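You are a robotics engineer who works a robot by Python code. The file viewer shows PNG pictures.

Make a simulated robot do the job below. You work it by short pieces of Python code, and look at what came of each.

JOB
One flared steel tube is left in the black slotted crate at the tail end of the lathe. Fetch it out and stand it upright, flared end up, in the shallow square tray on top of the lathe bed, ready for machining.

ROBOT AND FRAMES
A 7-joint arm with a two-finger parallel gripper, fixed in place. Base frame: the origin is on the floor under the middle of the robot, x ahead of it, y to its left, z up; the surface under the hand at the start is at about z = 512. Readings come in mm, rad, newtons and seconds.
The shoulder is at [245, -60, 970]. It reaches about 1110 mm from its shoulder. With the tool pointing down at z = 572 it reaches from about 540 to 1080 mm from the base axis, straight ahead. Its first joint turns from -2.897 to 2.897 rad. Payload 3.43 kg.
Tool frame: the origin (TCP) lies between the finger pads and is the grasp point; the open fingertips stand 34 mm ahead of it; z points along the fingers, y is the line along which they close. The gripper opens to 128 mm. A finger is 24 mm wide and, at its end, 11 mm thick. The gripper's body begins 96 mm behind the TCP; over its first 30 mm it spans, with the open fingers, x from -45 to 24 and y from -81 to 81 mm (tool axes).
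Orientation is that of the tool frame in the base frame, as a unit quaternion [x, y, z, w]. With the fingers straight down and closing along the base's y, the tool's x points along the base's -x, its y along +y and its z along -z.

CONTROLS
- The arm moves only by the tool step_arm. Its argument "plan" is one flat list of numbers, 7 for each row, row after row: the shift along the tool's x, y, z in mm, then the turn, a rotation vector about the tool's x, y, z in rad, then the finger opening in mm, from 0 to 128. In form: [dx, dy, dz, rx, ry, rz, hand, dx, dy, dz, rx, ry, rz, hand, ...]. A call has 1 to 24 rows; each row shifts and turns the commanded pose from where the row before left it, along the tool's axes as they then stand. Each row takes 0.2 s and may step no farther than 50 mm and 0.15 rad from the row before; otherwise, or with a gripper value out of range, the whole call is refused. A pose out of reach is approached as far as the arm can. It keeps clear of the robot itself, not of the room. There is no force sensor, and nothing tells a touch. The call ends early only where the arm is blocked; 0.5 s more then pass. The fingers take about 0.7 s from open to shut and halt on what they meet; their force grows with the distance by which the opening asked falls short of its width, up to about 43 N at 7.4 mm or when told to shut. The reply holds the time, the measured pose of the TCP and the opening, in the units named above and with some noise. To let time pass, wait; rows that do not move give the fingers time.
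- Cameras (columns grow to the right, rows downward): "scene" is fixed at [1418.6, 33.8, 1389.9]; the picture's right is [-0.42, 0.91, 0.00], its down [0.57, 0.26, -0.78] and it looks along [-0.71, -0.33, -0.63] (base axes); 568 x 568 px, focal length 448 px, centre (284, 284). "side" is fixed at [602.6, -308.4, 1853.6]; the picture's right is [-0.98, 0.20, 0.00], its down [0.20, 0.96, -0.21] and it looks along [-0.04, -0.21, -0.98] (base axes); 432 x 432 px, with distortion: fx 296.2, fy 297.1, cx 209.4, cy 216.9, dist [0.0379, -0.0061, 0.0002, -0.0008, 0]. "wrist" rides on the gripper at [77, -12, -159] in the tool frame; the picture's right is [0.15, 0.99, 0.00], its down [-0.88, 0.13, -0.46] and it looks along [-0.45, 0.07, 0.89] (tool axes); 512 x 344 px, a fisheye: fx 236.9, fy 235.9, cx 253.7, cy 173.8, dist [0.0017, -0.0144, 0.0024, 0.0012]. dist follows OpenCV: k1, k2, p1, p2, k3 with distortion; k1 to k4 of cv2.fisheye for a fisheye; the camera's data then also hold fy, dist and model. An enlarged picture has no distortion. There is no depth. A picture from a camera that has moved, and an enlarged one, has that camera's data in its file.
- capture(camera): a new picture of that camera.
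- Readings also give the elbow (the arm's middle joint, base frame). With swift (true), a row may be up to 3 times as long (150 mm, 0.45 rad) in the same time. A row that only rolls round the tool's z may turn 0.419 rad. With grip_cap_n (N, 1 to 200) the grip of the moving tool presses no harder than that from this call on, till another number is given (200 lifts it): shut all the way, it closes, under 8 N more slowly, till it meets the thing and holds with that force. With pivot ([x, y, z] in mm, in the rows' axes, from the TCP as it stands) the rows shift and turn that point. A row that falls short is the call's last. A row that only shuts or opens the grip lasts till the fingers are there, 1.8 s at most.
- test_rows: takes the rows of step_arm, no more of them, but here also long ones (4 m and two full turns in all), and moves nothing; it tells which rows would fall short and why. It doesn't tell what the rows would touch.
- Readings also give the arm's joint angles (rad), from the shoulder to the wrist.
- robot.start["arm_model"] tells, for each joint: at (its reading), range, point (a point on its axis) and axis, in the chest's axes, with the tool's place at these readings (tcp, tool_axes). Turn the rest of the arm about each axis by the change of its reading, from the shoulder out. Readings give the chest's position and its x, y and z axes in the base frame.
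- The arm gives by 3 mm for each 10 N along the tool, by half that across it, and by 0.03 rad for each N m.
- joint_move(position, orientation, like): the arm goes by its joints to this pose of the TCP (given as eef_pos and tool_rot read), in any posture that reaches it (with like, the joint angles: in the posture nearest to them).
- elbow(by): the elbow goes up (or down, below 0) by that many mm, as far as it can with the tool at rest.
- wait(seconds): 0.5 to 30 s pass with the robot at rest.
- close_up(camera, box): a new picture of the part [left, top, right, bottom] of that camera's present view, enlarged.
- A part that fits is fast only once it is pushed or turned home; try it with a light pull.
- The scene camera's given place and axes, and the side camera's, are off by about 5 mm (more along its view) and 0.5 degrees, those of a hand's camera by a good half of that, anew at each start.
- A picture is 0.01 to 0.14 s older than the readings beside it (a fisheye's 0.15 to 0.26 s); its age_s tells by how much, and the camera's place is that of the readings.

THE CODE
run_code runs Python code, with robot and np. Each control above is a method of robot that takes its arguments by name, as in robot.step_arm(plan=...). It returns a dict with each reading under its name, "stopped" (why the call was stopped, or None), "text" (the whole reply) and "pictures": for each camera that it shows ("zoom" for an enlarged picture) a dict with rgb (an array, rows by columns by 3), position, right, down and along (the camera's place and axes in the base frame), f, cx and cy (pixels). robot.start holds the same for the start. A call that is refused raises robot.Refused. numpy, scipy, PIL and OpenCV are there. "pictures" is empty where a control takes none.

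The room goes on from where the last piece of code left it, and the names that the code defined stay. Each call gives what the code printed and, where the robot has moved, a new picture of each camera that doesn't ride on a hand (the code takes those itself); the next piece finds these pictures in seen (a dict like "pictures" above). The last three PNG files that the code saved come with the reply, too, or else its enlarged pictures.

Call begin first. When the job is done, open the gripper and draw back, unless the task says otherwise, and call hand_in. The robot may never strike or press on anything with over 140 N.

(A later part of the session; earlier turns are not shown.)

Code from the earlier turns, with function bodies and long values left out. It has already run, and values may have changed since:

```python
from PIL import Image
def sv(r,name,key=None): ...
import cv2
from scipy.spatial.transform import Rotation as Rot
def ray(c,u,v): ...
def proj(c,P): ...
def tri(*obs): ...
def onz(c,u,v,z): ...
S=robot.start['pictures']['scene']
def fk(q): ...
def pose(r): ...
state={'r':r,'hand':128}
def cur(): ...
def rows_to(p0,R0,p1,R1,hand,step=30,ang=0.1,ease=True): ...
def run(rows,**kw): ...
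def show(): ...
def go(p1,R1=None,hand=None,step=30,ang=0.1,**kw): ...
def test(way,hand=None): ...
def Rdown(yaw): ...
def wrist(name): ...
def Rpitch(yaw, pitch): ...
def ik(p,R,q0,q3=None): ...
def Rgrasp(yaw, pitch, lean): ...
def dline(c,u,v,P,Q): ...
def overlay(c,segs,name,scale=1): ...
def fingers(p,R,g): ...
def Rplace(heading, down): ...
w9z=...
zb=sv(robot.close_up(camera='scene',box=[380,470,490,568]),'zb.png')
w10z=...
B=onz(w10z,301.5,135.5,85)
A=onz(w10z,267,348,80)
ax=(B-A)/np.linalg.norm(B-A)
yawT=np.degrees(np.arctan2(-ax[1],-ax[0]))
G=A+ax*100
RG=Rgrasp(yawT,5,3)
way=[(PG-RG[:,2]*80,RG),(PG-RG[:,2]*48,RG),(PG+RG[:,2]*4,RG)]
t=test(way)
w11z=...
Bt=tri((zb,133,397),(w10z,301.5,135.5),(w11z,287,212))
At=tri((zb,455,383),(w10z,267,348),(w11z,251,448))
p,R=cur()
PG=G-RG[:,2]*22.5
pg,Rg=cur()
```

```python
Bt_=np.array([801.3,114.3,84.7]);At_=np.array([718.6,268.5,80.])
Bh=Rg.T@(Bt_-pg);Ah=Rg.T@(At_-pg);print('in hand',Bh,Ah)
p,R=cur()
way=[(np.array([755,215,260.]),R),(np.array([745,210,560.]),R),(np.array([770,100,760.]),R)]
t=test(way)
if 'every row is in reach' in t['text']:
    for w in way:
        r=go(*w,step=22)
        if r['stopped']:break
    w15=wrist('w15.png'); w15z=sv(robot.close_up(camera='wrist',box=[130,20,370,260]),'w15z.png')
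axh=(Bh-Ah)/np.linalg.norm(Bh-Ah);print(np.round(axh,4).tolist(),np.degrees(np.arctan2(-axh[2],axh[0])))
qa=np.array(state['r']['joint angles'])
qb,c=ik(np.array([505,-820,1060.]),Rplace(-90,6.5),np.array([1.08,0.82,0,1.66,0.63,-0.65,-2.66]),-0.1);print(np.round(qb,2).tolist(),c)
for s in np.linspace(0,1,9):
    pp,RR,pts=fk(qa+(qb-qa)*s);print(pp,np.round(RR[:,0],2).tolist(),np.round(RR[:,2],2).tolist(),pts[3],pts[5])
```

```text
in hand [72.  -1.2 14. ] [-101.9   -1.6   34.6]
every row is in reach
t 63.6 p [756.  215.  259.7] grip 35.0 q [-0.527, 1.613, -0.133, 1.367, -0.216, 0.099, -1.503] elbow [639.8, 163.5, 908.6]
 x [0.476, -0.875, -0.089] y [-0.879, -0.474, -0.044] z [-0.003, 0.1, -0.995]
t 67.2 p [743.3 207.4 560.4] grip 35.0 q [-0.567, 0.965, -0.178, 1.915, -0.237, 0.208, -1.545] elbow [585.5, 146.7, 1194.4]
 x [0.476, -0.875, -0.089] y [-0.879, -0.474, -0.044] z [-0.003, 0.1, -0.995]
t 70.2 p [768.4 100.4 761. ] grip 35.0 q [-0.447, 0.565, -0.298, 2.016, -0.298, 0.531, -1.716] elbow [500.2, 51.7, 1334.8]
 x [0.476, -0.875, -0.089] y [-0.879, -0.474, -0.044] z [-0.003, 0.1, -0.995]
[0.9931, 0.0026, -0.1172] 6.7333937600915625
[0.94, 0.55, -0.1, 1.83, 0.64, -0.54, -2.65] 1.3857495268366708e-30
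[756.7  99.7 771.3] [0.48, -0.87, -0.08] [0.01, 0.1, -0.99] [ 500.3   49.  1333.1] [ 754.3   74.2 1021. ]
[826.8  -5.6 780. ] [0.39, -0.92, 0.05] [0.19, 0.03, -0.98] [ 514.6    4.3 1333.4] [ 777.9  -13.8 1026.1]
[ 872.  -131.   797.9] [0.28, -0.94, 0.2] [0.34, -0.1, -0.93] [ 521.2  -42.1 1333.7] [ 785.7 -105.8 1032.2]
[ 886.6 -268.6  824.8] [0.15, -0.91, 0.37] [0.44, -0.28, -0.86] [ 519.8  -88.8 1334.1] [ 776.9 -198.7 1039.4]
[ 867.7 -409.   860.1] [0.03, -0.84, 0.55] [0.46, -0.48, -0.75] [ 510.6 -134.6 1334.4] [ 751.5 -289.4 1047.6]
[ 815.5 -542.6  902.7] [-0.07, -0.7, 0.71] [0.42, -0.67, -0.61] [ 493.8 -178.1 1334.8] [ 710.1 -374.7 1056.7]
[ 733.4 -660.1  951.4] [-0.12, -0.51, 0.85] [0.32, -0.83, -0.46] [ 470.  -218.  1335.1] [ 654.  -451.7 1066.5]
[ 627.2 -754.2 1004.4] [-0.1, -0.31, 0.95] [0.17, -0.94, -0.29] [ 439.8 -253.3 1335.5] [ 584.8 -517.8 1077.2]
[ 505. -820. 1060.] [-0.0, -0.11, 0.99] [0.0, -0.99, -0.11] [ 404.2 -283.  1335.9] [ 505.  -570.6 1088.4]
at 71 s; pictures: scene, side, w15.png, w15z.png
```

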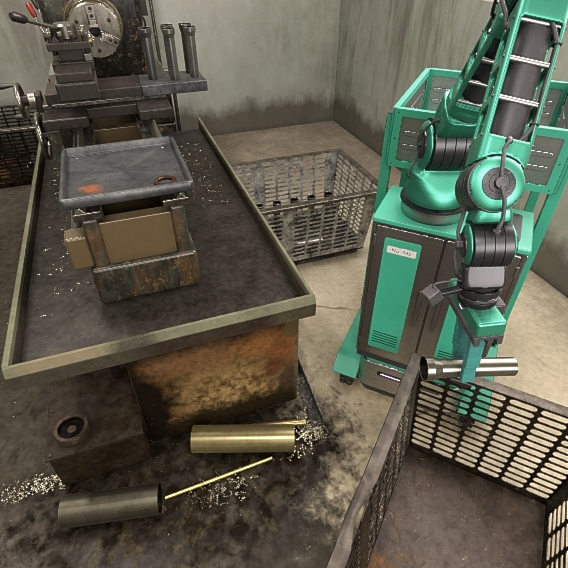

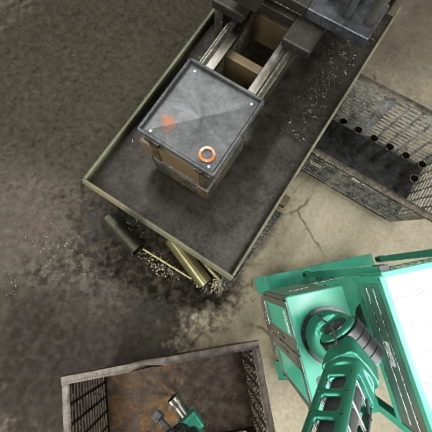

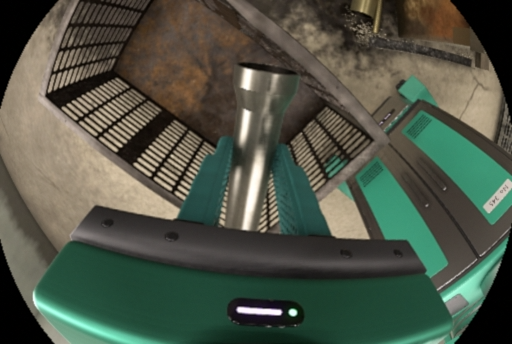

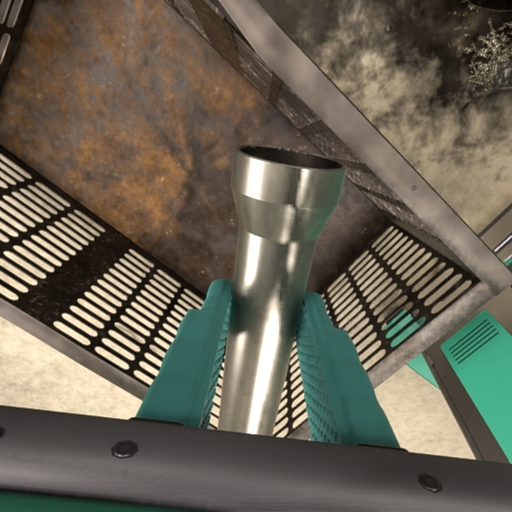

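```python
def orth(M): return Rot.from_matrix(M).as_matrix()
RP=Rplace(-90,6.7)
way=[(np.array([830,-130,900.]),orth(fk(qa+(qb-qa)*0.25)[1])),(np.array([820,-410,990.]),orth(fk(qa+(qb-qa)*0.5)[1])),(np.array([700,-660,1050.]),orth(fk(qa+(qb-qa)*0.75)[1])),(np.array([505,-850,1060.]),RP)]
t=test(way+[(np.array([505,-875,930.]),RP)])
if 'every row is in reach' in t['text']:
    for w in way:
        r=go(*w,step=25,ang=0.06)
        if r['stopped']:break
    w16=wrist('w16.png'); w16z=sv(robot.close_up(camera='wrist',box=[130,20,370,260]),'w16z.png')
    z11=sv(robot.close_up(camera='scene',box=[50,40,230,220]),'z11.png')
    z12=sv(robot.close_up(camera='side',box=[125,40,275,190]),'z12.png')
```

```text
every row is in reach
t 74.0 p [ 829.8 -133.6  896.8] grip 35.0 q [-0.319, 0.314, -0.522, 2.068, -0.122, 0.41, -1.963] elbow [419.1, -21.7, 1393.3]
 x [0.272, -0.941, 0.201] y [-0.897, -0.324, -0.302] z [0.349, -0.098, -0.932]
t 77.2 p [ 819.9 -407.5  992. ] grip 35.0 q [-0.145, 0.318, -0.749, 1.977, -0.026, 0.209, -2.231] elbow [418.1, -62.5, 1395.9]
 x [0.033, -0.835, 0.549] y [-0.884, -0.281, -0.375] z [0.467, -0.473, -0.747]
t 80.4 p [ 701.1 -658.8 1047.2] grip 35.0 q [0.103, 0.487, -0.934, 1.899, 0.016, -0.115, -2.386] elbow [477.8, -114.7, 1360.7]
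 x [-0.119, -0.514, 0.85] y [-0.942, -0.213, -0.26] z [0.314, -0.831, -0.459]
t 83.4 p [ 504.7 -852.4 1060.6] grip 35.0 q [0.436, 0.815, -1.033, 1.775, 0.152, -0.431, -2.353] elbow [544.9, -238.1, 1265.5]
 x [-0.002, -0.118, 0.993] y [-1.0, -0.002, -0.002] z [0.002, -0.993, -0.118]
at 84 s; pictures: scene, side, w16z.png, z11.png, z12.png
```

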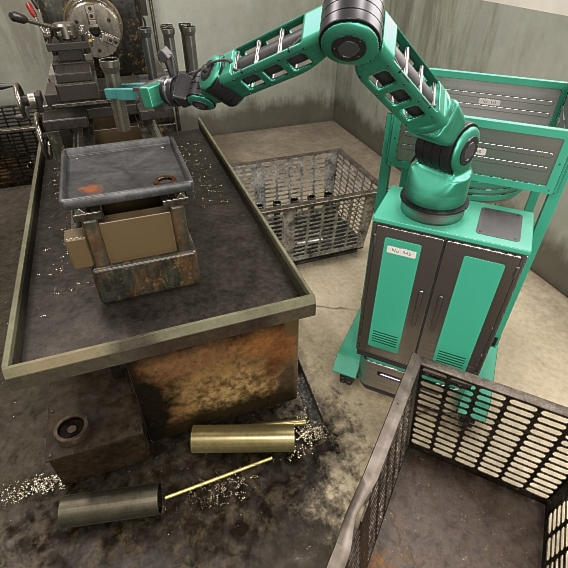

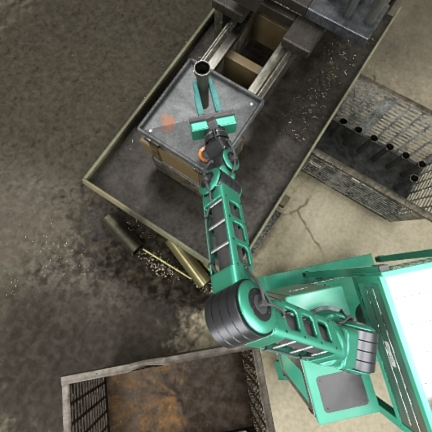

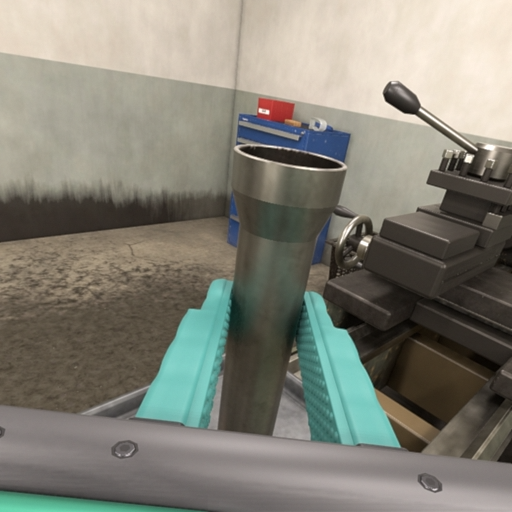

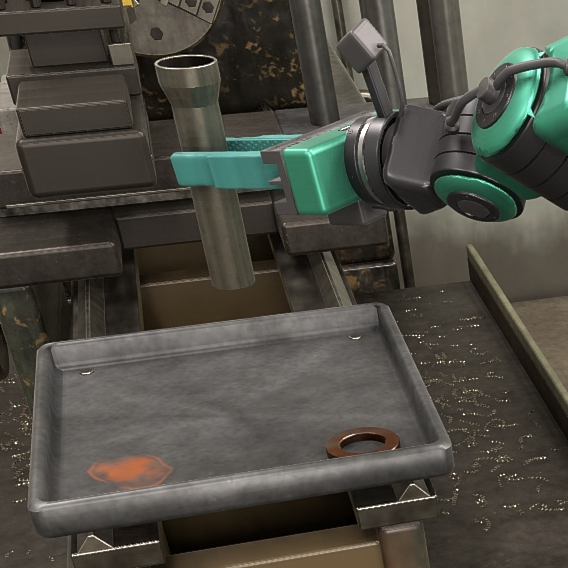

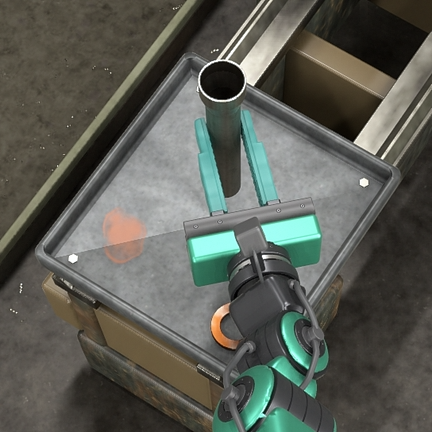

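```python
def tube_segs(c,A,B):
    a=(B-A)/np.linalg.norm(B-A);n=np.cross(a,(A+B)/2-c['position']);n/=np.linalg.norm(n);m=np.cross(a,n)
    th=np.linspace(0,2*np.pi,40)
    circ=lambda C,r:[C+r*(np.cos(t)*n+np.sin(t)*m) for t in th]
    return [circ(A,17.5),circ(B,22.5),[A+17.5*n,B-35*a+17.5*n],[A-17.5*n,B-35*a-17.5*n]]
p,R=cur();print(p+R@Ah,p+R@Bh)
print('top',tri((z11,186.5,62),(z12,222,81)))
go((507,-880,960),RP,step=12)
robot.wait(seconds=0.5)
p,R=cur();Aw=p+R@Ah;Bw=p+R@Bh;print(Aw,Bw)
z13=sv(robot.close_up(camera='scene',box=[70,85,180,195]),'z13.png')
z14=sv(robot.close_up(camera='side',box=[165,55,245,135]),'z14.png')
overlay(z13,tube_segs(z13,Aw,Bw)+fingers(p,R,35),'o1.png',2)
overlay(z14,tube_segs(z14,Aw,Bw)+fingers(p,R,35),'o2.png',2)
```

```text
[ 506.6 -874.7  955.4] [ 505.8 -874.8 1130.4]
top (array([ 500.7, -877.6, 1127.7]), [5.7, 5.7])
t 86.5 p [ 507.5 -879.5  960.3] grip 35.0 q [0.517, 1.007, -0.948, 1.726, 0.243, -0.515, -2.185] elbow [577.0, -285.2, 1194.0]
 x [-0.002, -0.116, 0.993] y [-1.0, 0.0, -0.002] z [0.0, -0.993, -0.116]
[ 509.4 -902.   855.1] [ 508.6 -901.8 1030.2]
at 87 s; pictures: scene, side, z14.png, o1.png, o2.png
```

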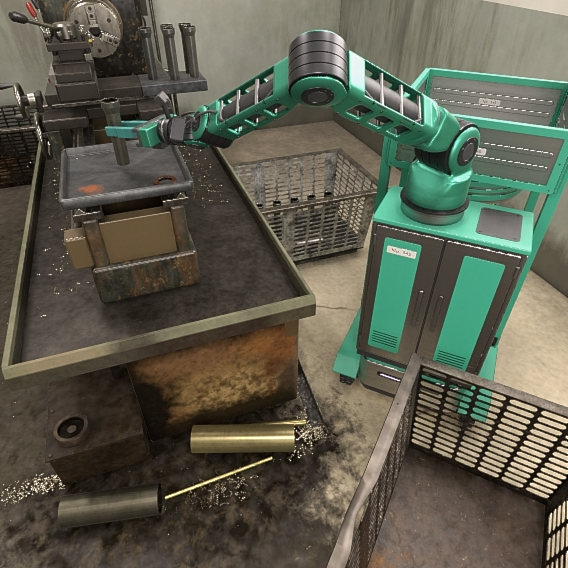

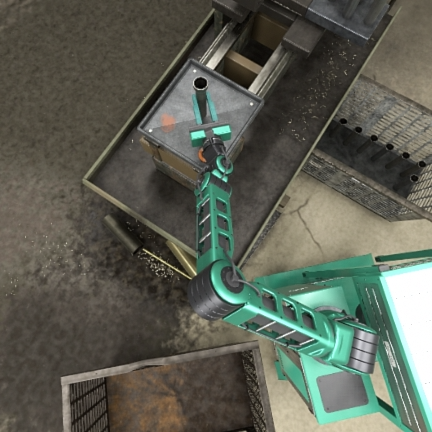

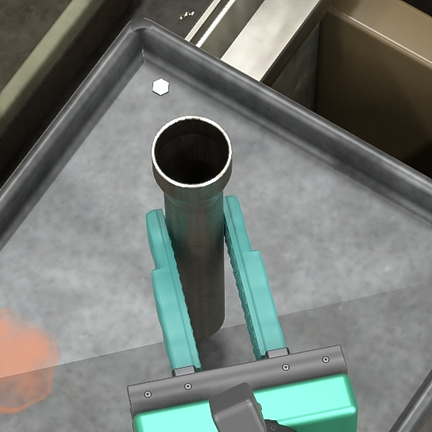

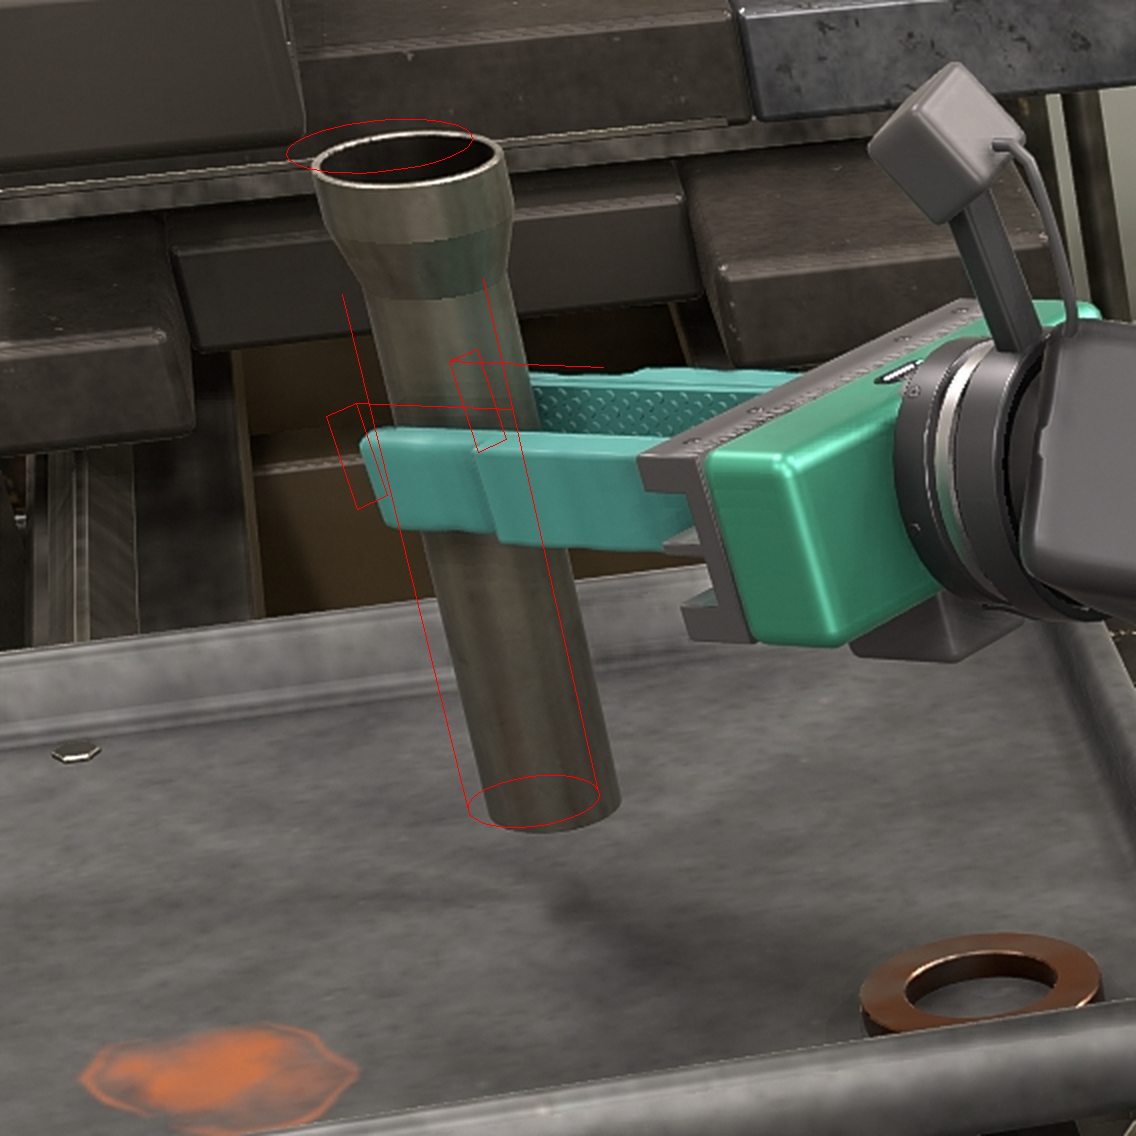

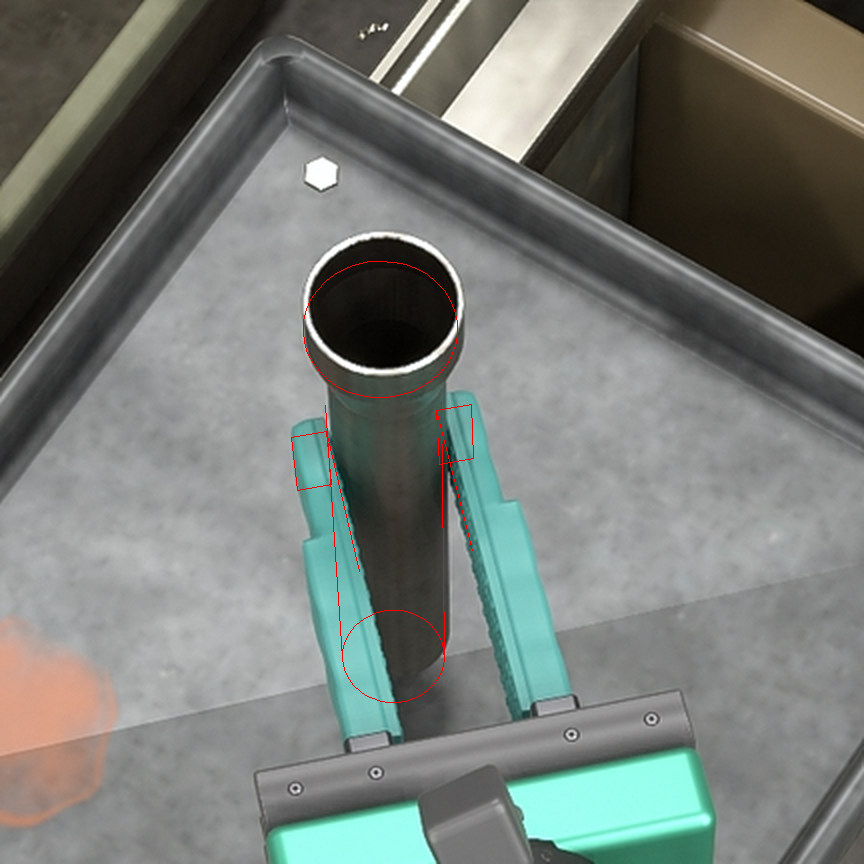

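```python
print('bolt FL proj',(proj(z13,[493.9,-1101.6,834])+.5)*2,'ring',(proj(z13,[519.6,-752.8,835.7])+.5)*2)
go((507,-850,955),RP,step=8)
go((507,-850,943),RP,step=3)
def meanpose(n=4):
    ps=[]
    for i in range(n):
        r=robot.wait(seconds=0.5);ps.append(r['eef_pos'])
    state['r']=r
    return np.mean(ps,0)
box=[85,100,180,195]
def snap(): return robot.close_up(camera='scene',box=box)['pictures']['zoom']
def shift(a,b,roi):
    x0,y0,x1,y1=roi
    ga=cv2.cvtColor(a['rgb'],cv2.COLOR_RGB2GRAY).astype(np.float32);gb=cv2.cvtColor(b['rgb'],cv2.COLOR_RGB2GRAY).astype(np.float32)
    T=ga[y0:y1,x0:x1];m=18
    res=cv2.matchTemplate(gb[max(0,y0-m):y1+m,x0-m:x1+m],T,cv2.TM_CCOEFF_NORMED)
    j,i=np.unravel_index(res.argmax(),res.shape)
    def sub(a,b,c): return 0.5*(a-c)/(a-2*b+c)
    dx=sub(*res[j,i-1:i+2]) if 0<i<res.shape[1]-1 else 0;dy=sub(*res[j-1:j+2,i]) if 0<j<res.shape[0]-1 else 0
    return round(float(i+dx-m),1),round(float(j+dy-min(m,y0)),1)
print(meanpose())
s0=snap();Image.fromarray(s0['rgb']).resize((1136,1136),Image.LANCZOS).save('s0.png')
```

```text
bolt FL proj [[ 55.3 731.1]] ring [[963.2 982.2]]
t 88.7 p [ 507.5 -850.1  955.2] grip 35.0 q [0.466, 0.988, -0.948, 1.813, 0.281, -0.552, -2.157] elbow [582.1, -264.8, 1199.6]
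 x [-0.002, -0.116, 0.993] y [-1.0, -0.002, -0.002] z [0.002, -0.993, -0.116]
t 90.5 p [ 505.5 -850.7  944. ] grip 35.0 q [0.471, 1.012, -0.939, 1.812, 0.298, -0.56, -2.138] elbow [590.2, -270.8, 1190.5]
 x [0.006, -0.116, 0.993] y [-1.0, -0.002, 0.006] z [0.002, -0.993, -0.116]
[ 505.5 -850.7  944. ]
at 93 s; pictures: scene, side, s0.png
```

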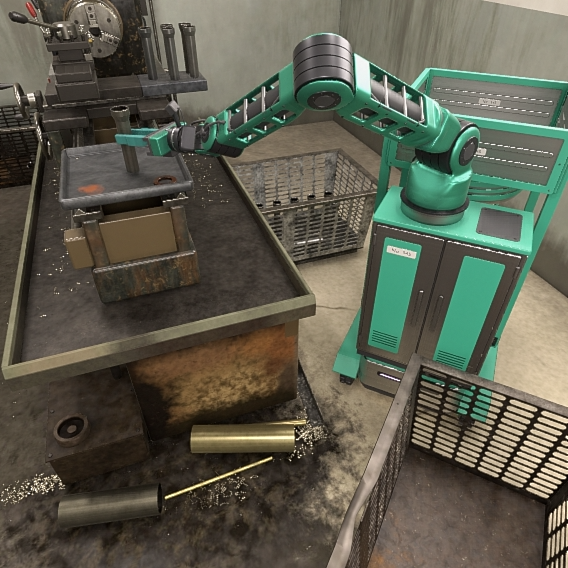

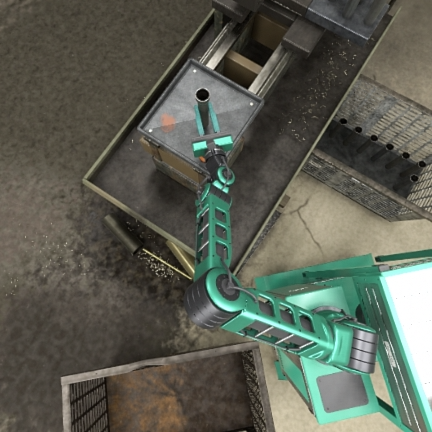

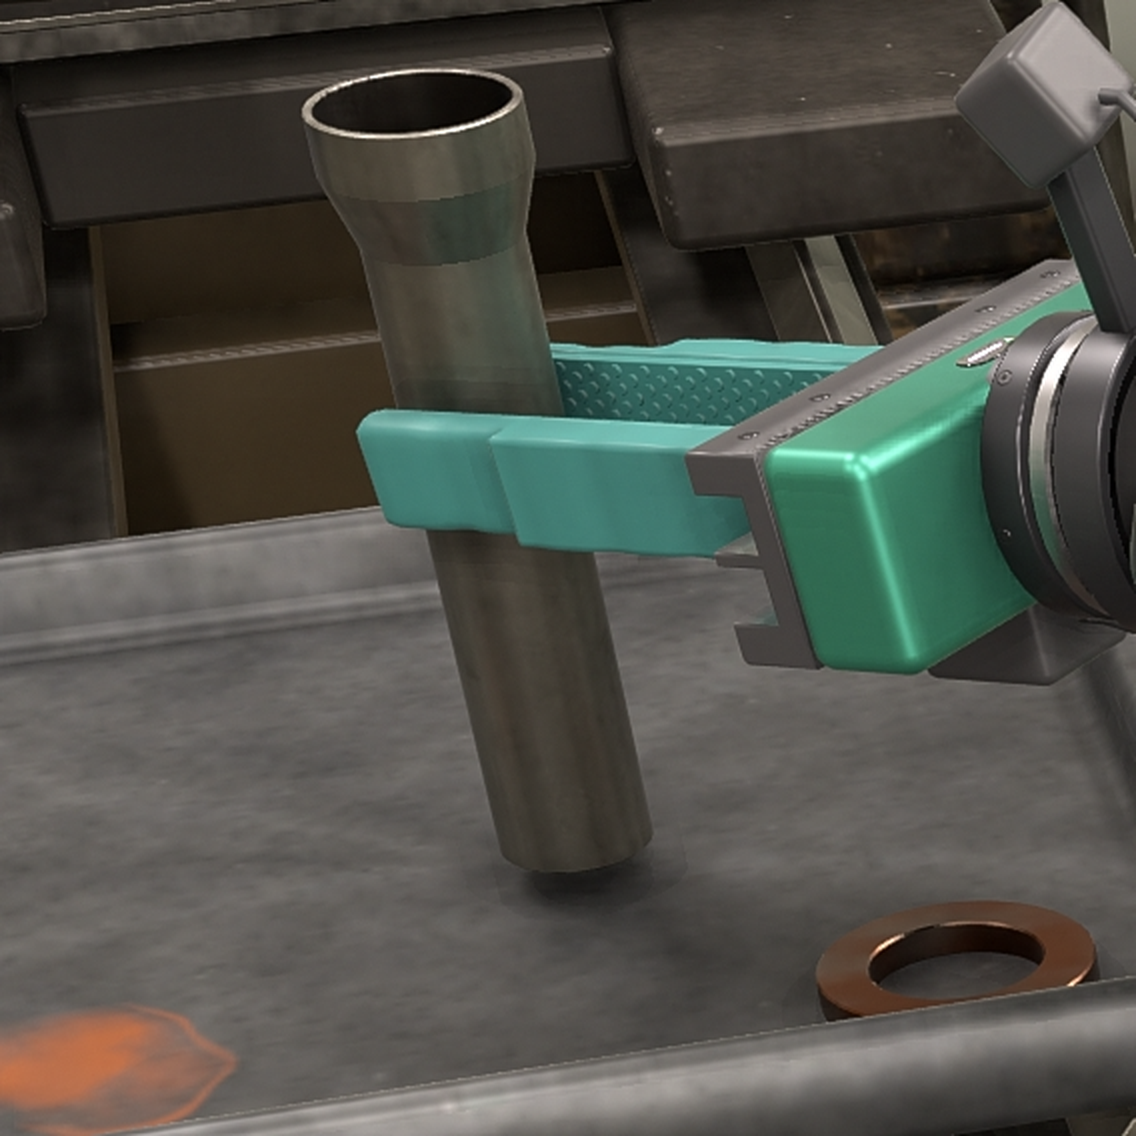

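```python
roi=(150,32,270,100)
prev=s0;tot=0
for k in range(6):
    p,R=cur()
    d=R.T@np.array([0,0,-1.0])
    run([list(d)+[0,0,0,0]]*2)
    r=robot.wait(seconds=0.5);state['r']=r
    s=snap();sh=shift(prev,s,roi);tot+=2
    print(tot,r['eef_pos'],r['tool_rot'],'tube',sh,shift(s0,s,roi),'hand',shift(s0,s,(345,215,450,330)))
    prev=s
    if k>=2 and sh[1]<1.6: break
Image.fromarray(s['rgb']).resize((1136,1136),Image.LANCZOS).save('s1.png')
```

```text
2 [506.6, -850.6, 941.8] [0.53, -0.526, 0.469, 0.471] tube (0.6, 3.2) (0.6, 3.2) hand (0.2, 3.3)
4 [506.2, -851.1, 940.4] [0.531, -0.526, 0.469, 0.471] tube (1.3, 3.6) (1.9, 6.9) hand (1.9, 6.9)
6 [506.3, -848.8, 938.4] [0.531, -0.526, 0.469, 0.471] tube (3.3, 5.4) (5.2, 12.2) hand (4.9, 12.3)
8 [506.3, -851.4, 935.2] [0.53, -0.527, 0.468, 0.472] tube (-1.5, 5.6) (3.8, 18.0) hand (3.5, 18.0)
10 [506.1, -850.3, 935.4] [0.529, -0.526, 0.47, 0.472] tube (2.9, 0.1) (6.7, 18.0) hand (5.9, 18.0)
at 99 s; pictures: scene, side, s1.png
```

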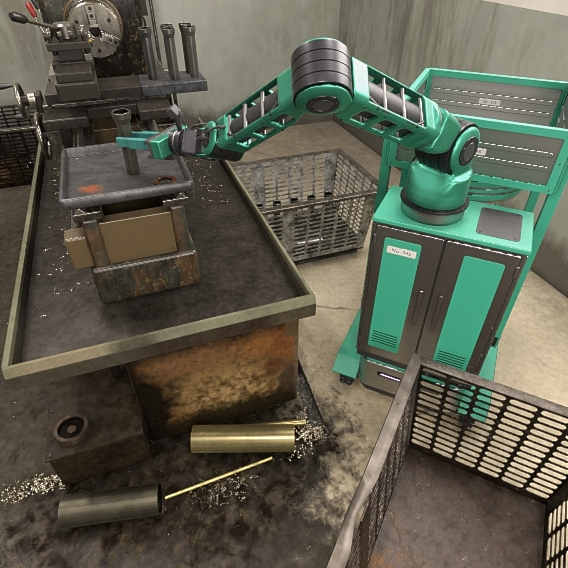

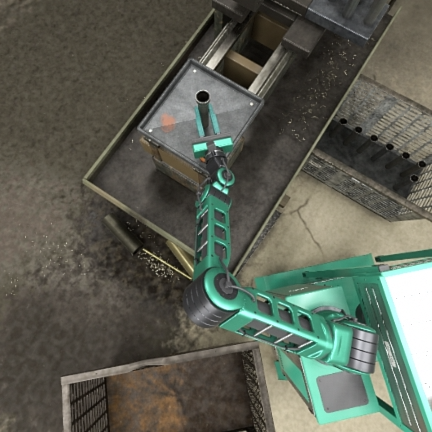

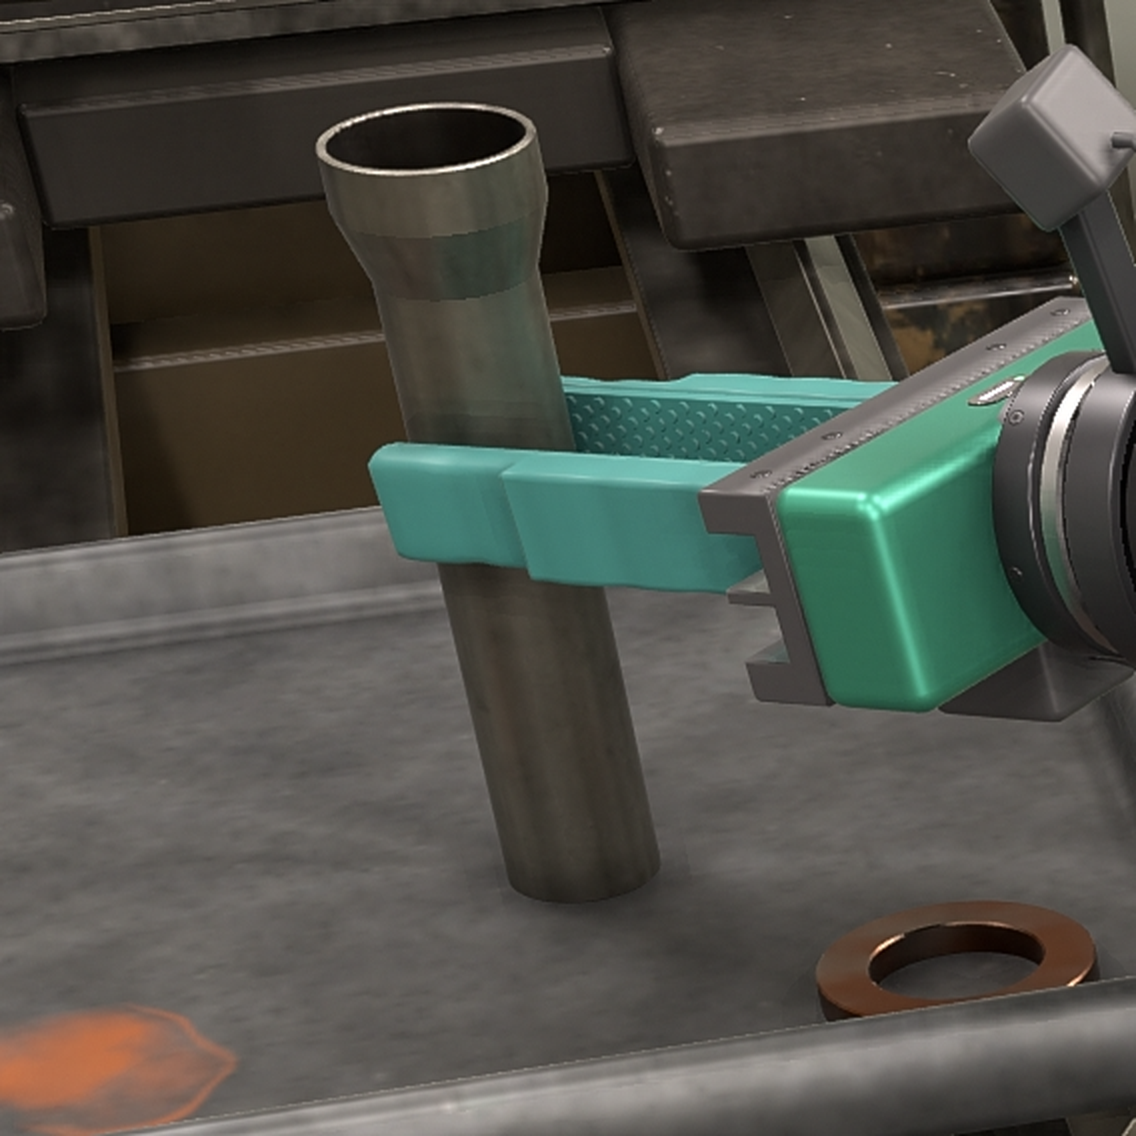

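```python
for g in (31,35,39,44,55,80):
    run([[0,0,0,0,0,0,g],[0,0,0,0,0,0,g]])
    print(g,state['r']['grip_width'],state['r']['eef_pos'])
state['hand']=80
r=robot.wait(seconds=1.5);state['r']=r;show()
s2=snap();print(shift(s,s2,(156,50,276,118)))
Image.fromarray(s2['rgb']).save('s2.png')
w17z=sv(robot.close_up(camera='wrist',box=[130,20,370,260]),'w17z.png')
z14=sv(robot.close_up(camera='side',box=[165,65,245,145]),'z14.png')
```

```text
31 35.5 [506.1, -849.9, 935.4]
35 34.8 [506.3, -850.5, 935.5]
39 39.1 [506.2, -850.0, 933.8]
44 44.0 [506.1, -850.4, 934.0]
55 55.3 [506.1, -850.2, 933.9]
80 80.2 [506.0, -849.7, 934.1]
t 105.1 p [ 506.  -849.7  934.1] grip 80.2 q [0.473, 1.026, -0.93, 1.815, 0.314, -0.569, -2.112] elbow [586.9, -272.6, 1185.0]
 x [0.002, -0.116, 0.993] y [-1.0, 0.002, 0.002] z [-0.002, -0.993, -0.116]
(-2.1, -0.9)
at 105 s; pictures: scene, side, s2.png, w17z.png, z14.png
```

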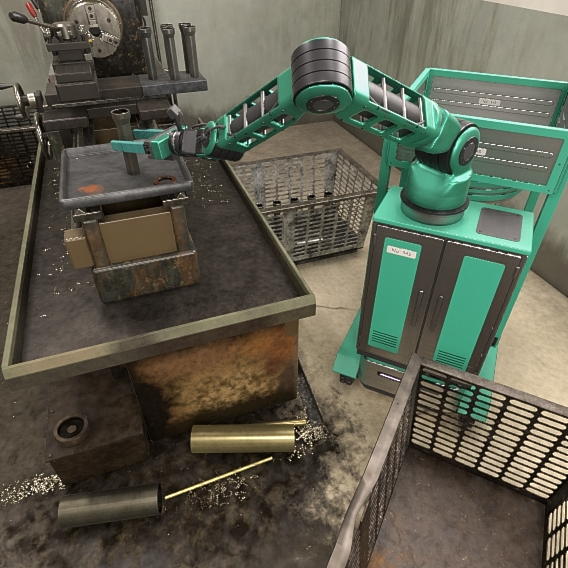

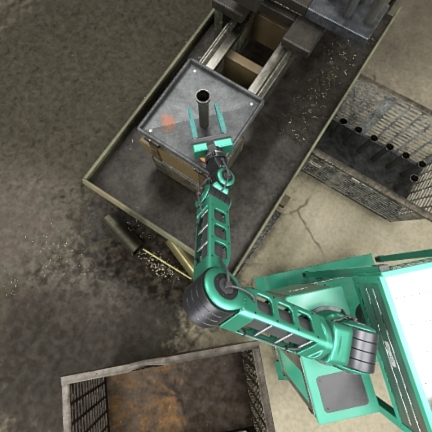

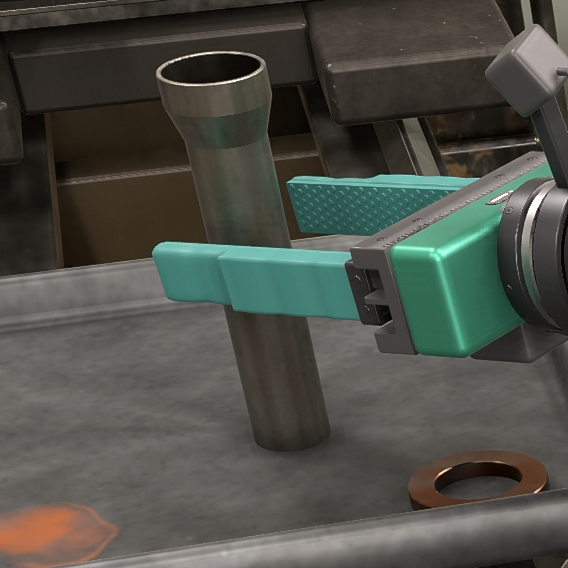

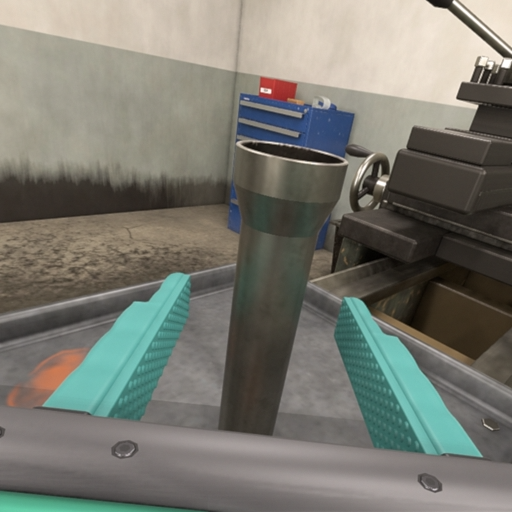

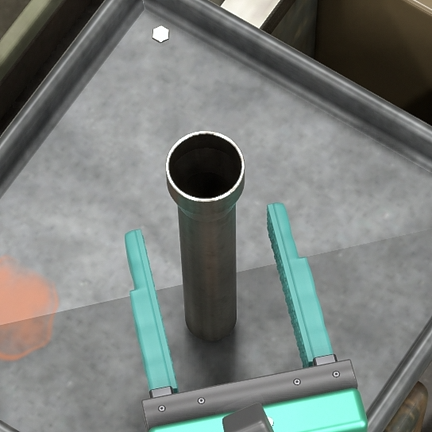

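```python
run([[0,0,0,0,0,0,128]]);state['hand']=128
p,R=cur()
way=[(p+np.array([0,70,25]),R),(p+np.array([10,200,150]),R)]
t=test(way)
if 'every row is in reach' in t['text']:
    go(*way[0],step=12);go(*way[1],step=25)
r=robot.wait(seconds=5);state['r']=r
s3=snap();print('tube shift since release',shift(s2,s3,(156,50,276,118)))
f1=sv(robot.close_up(camera='scene',box=[50,80,210,240]),'f1.png')
f2=sv(robot.close_up(camera='side',box=[125,50,275,200]),'f2.png')
now=robot.capture(camera='scene')['pictures']['scene']['rgb']
Image.fromarray(np.hstack([S['rgb'],now])).save('cmp.png')
```

```text
every row is in reach
t 108.2 p [ 505.1 -781.5  959.9] grip 127.9 q [0.344, 0.916, -0.953, 2.005, 0.375, -0.607, -2.107] elbow [587.4, -218.5, 1226.3]
 x [0.002, -0.118, 0.993] y [-1.0, 0.004, 0.002] z [-0.004, -0.993, -0.118]
t 110.6 p [ 517.9 -647.8 1082. ] grip 127.9 q [-0.065, 0.518, -1.105, 2.238, 0.518, -0.459, -2.293] elbow [487.1, -79.0, 1357.0]
 x [0.002, -0.118, 0.993] y [-1.0, 0.004, 0.002] z [-0.004, -0.993, -0.118]
tube shift since release (0.0, 0.0)
at 116 s; pictures: scene, side, f1.png, f2.png, cmp.png
```

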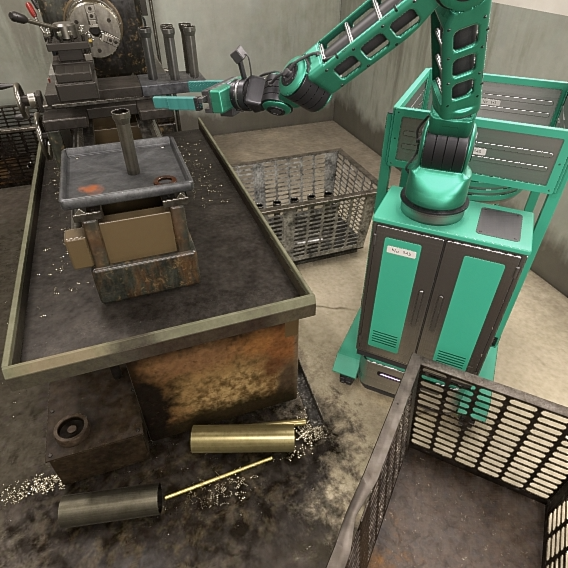

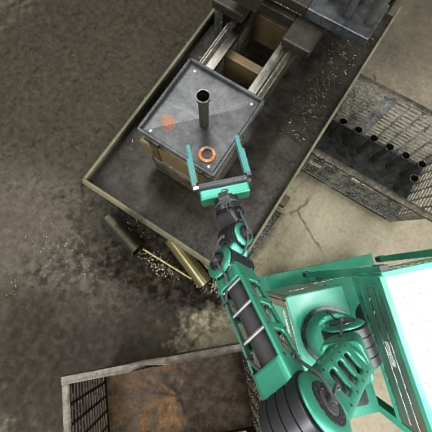

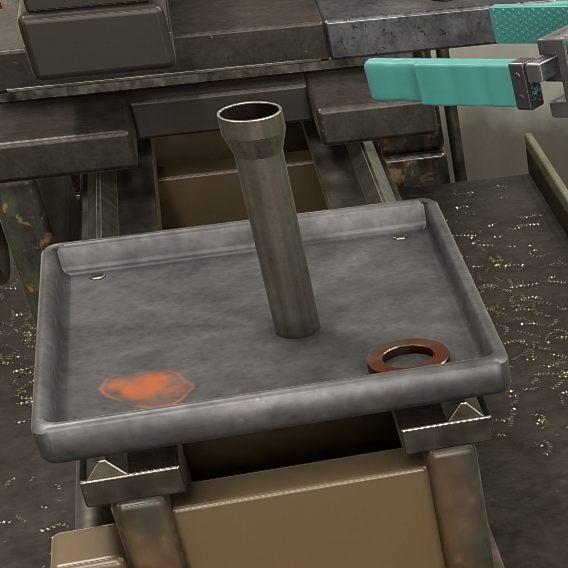

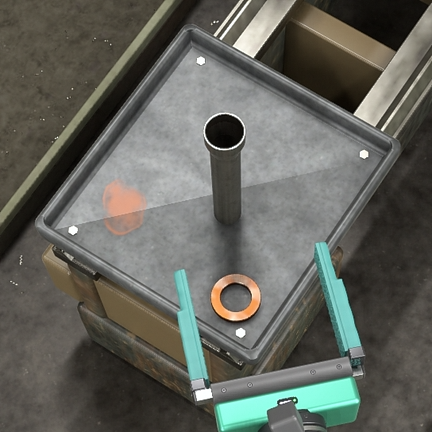

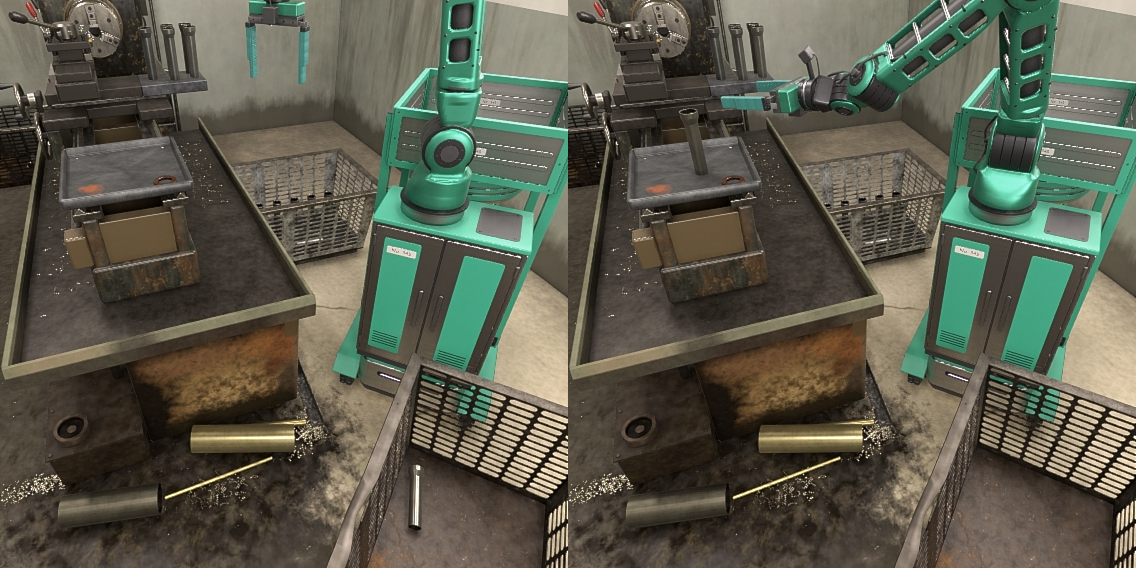

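Request:
hand_in()

```text
Handed in.
```

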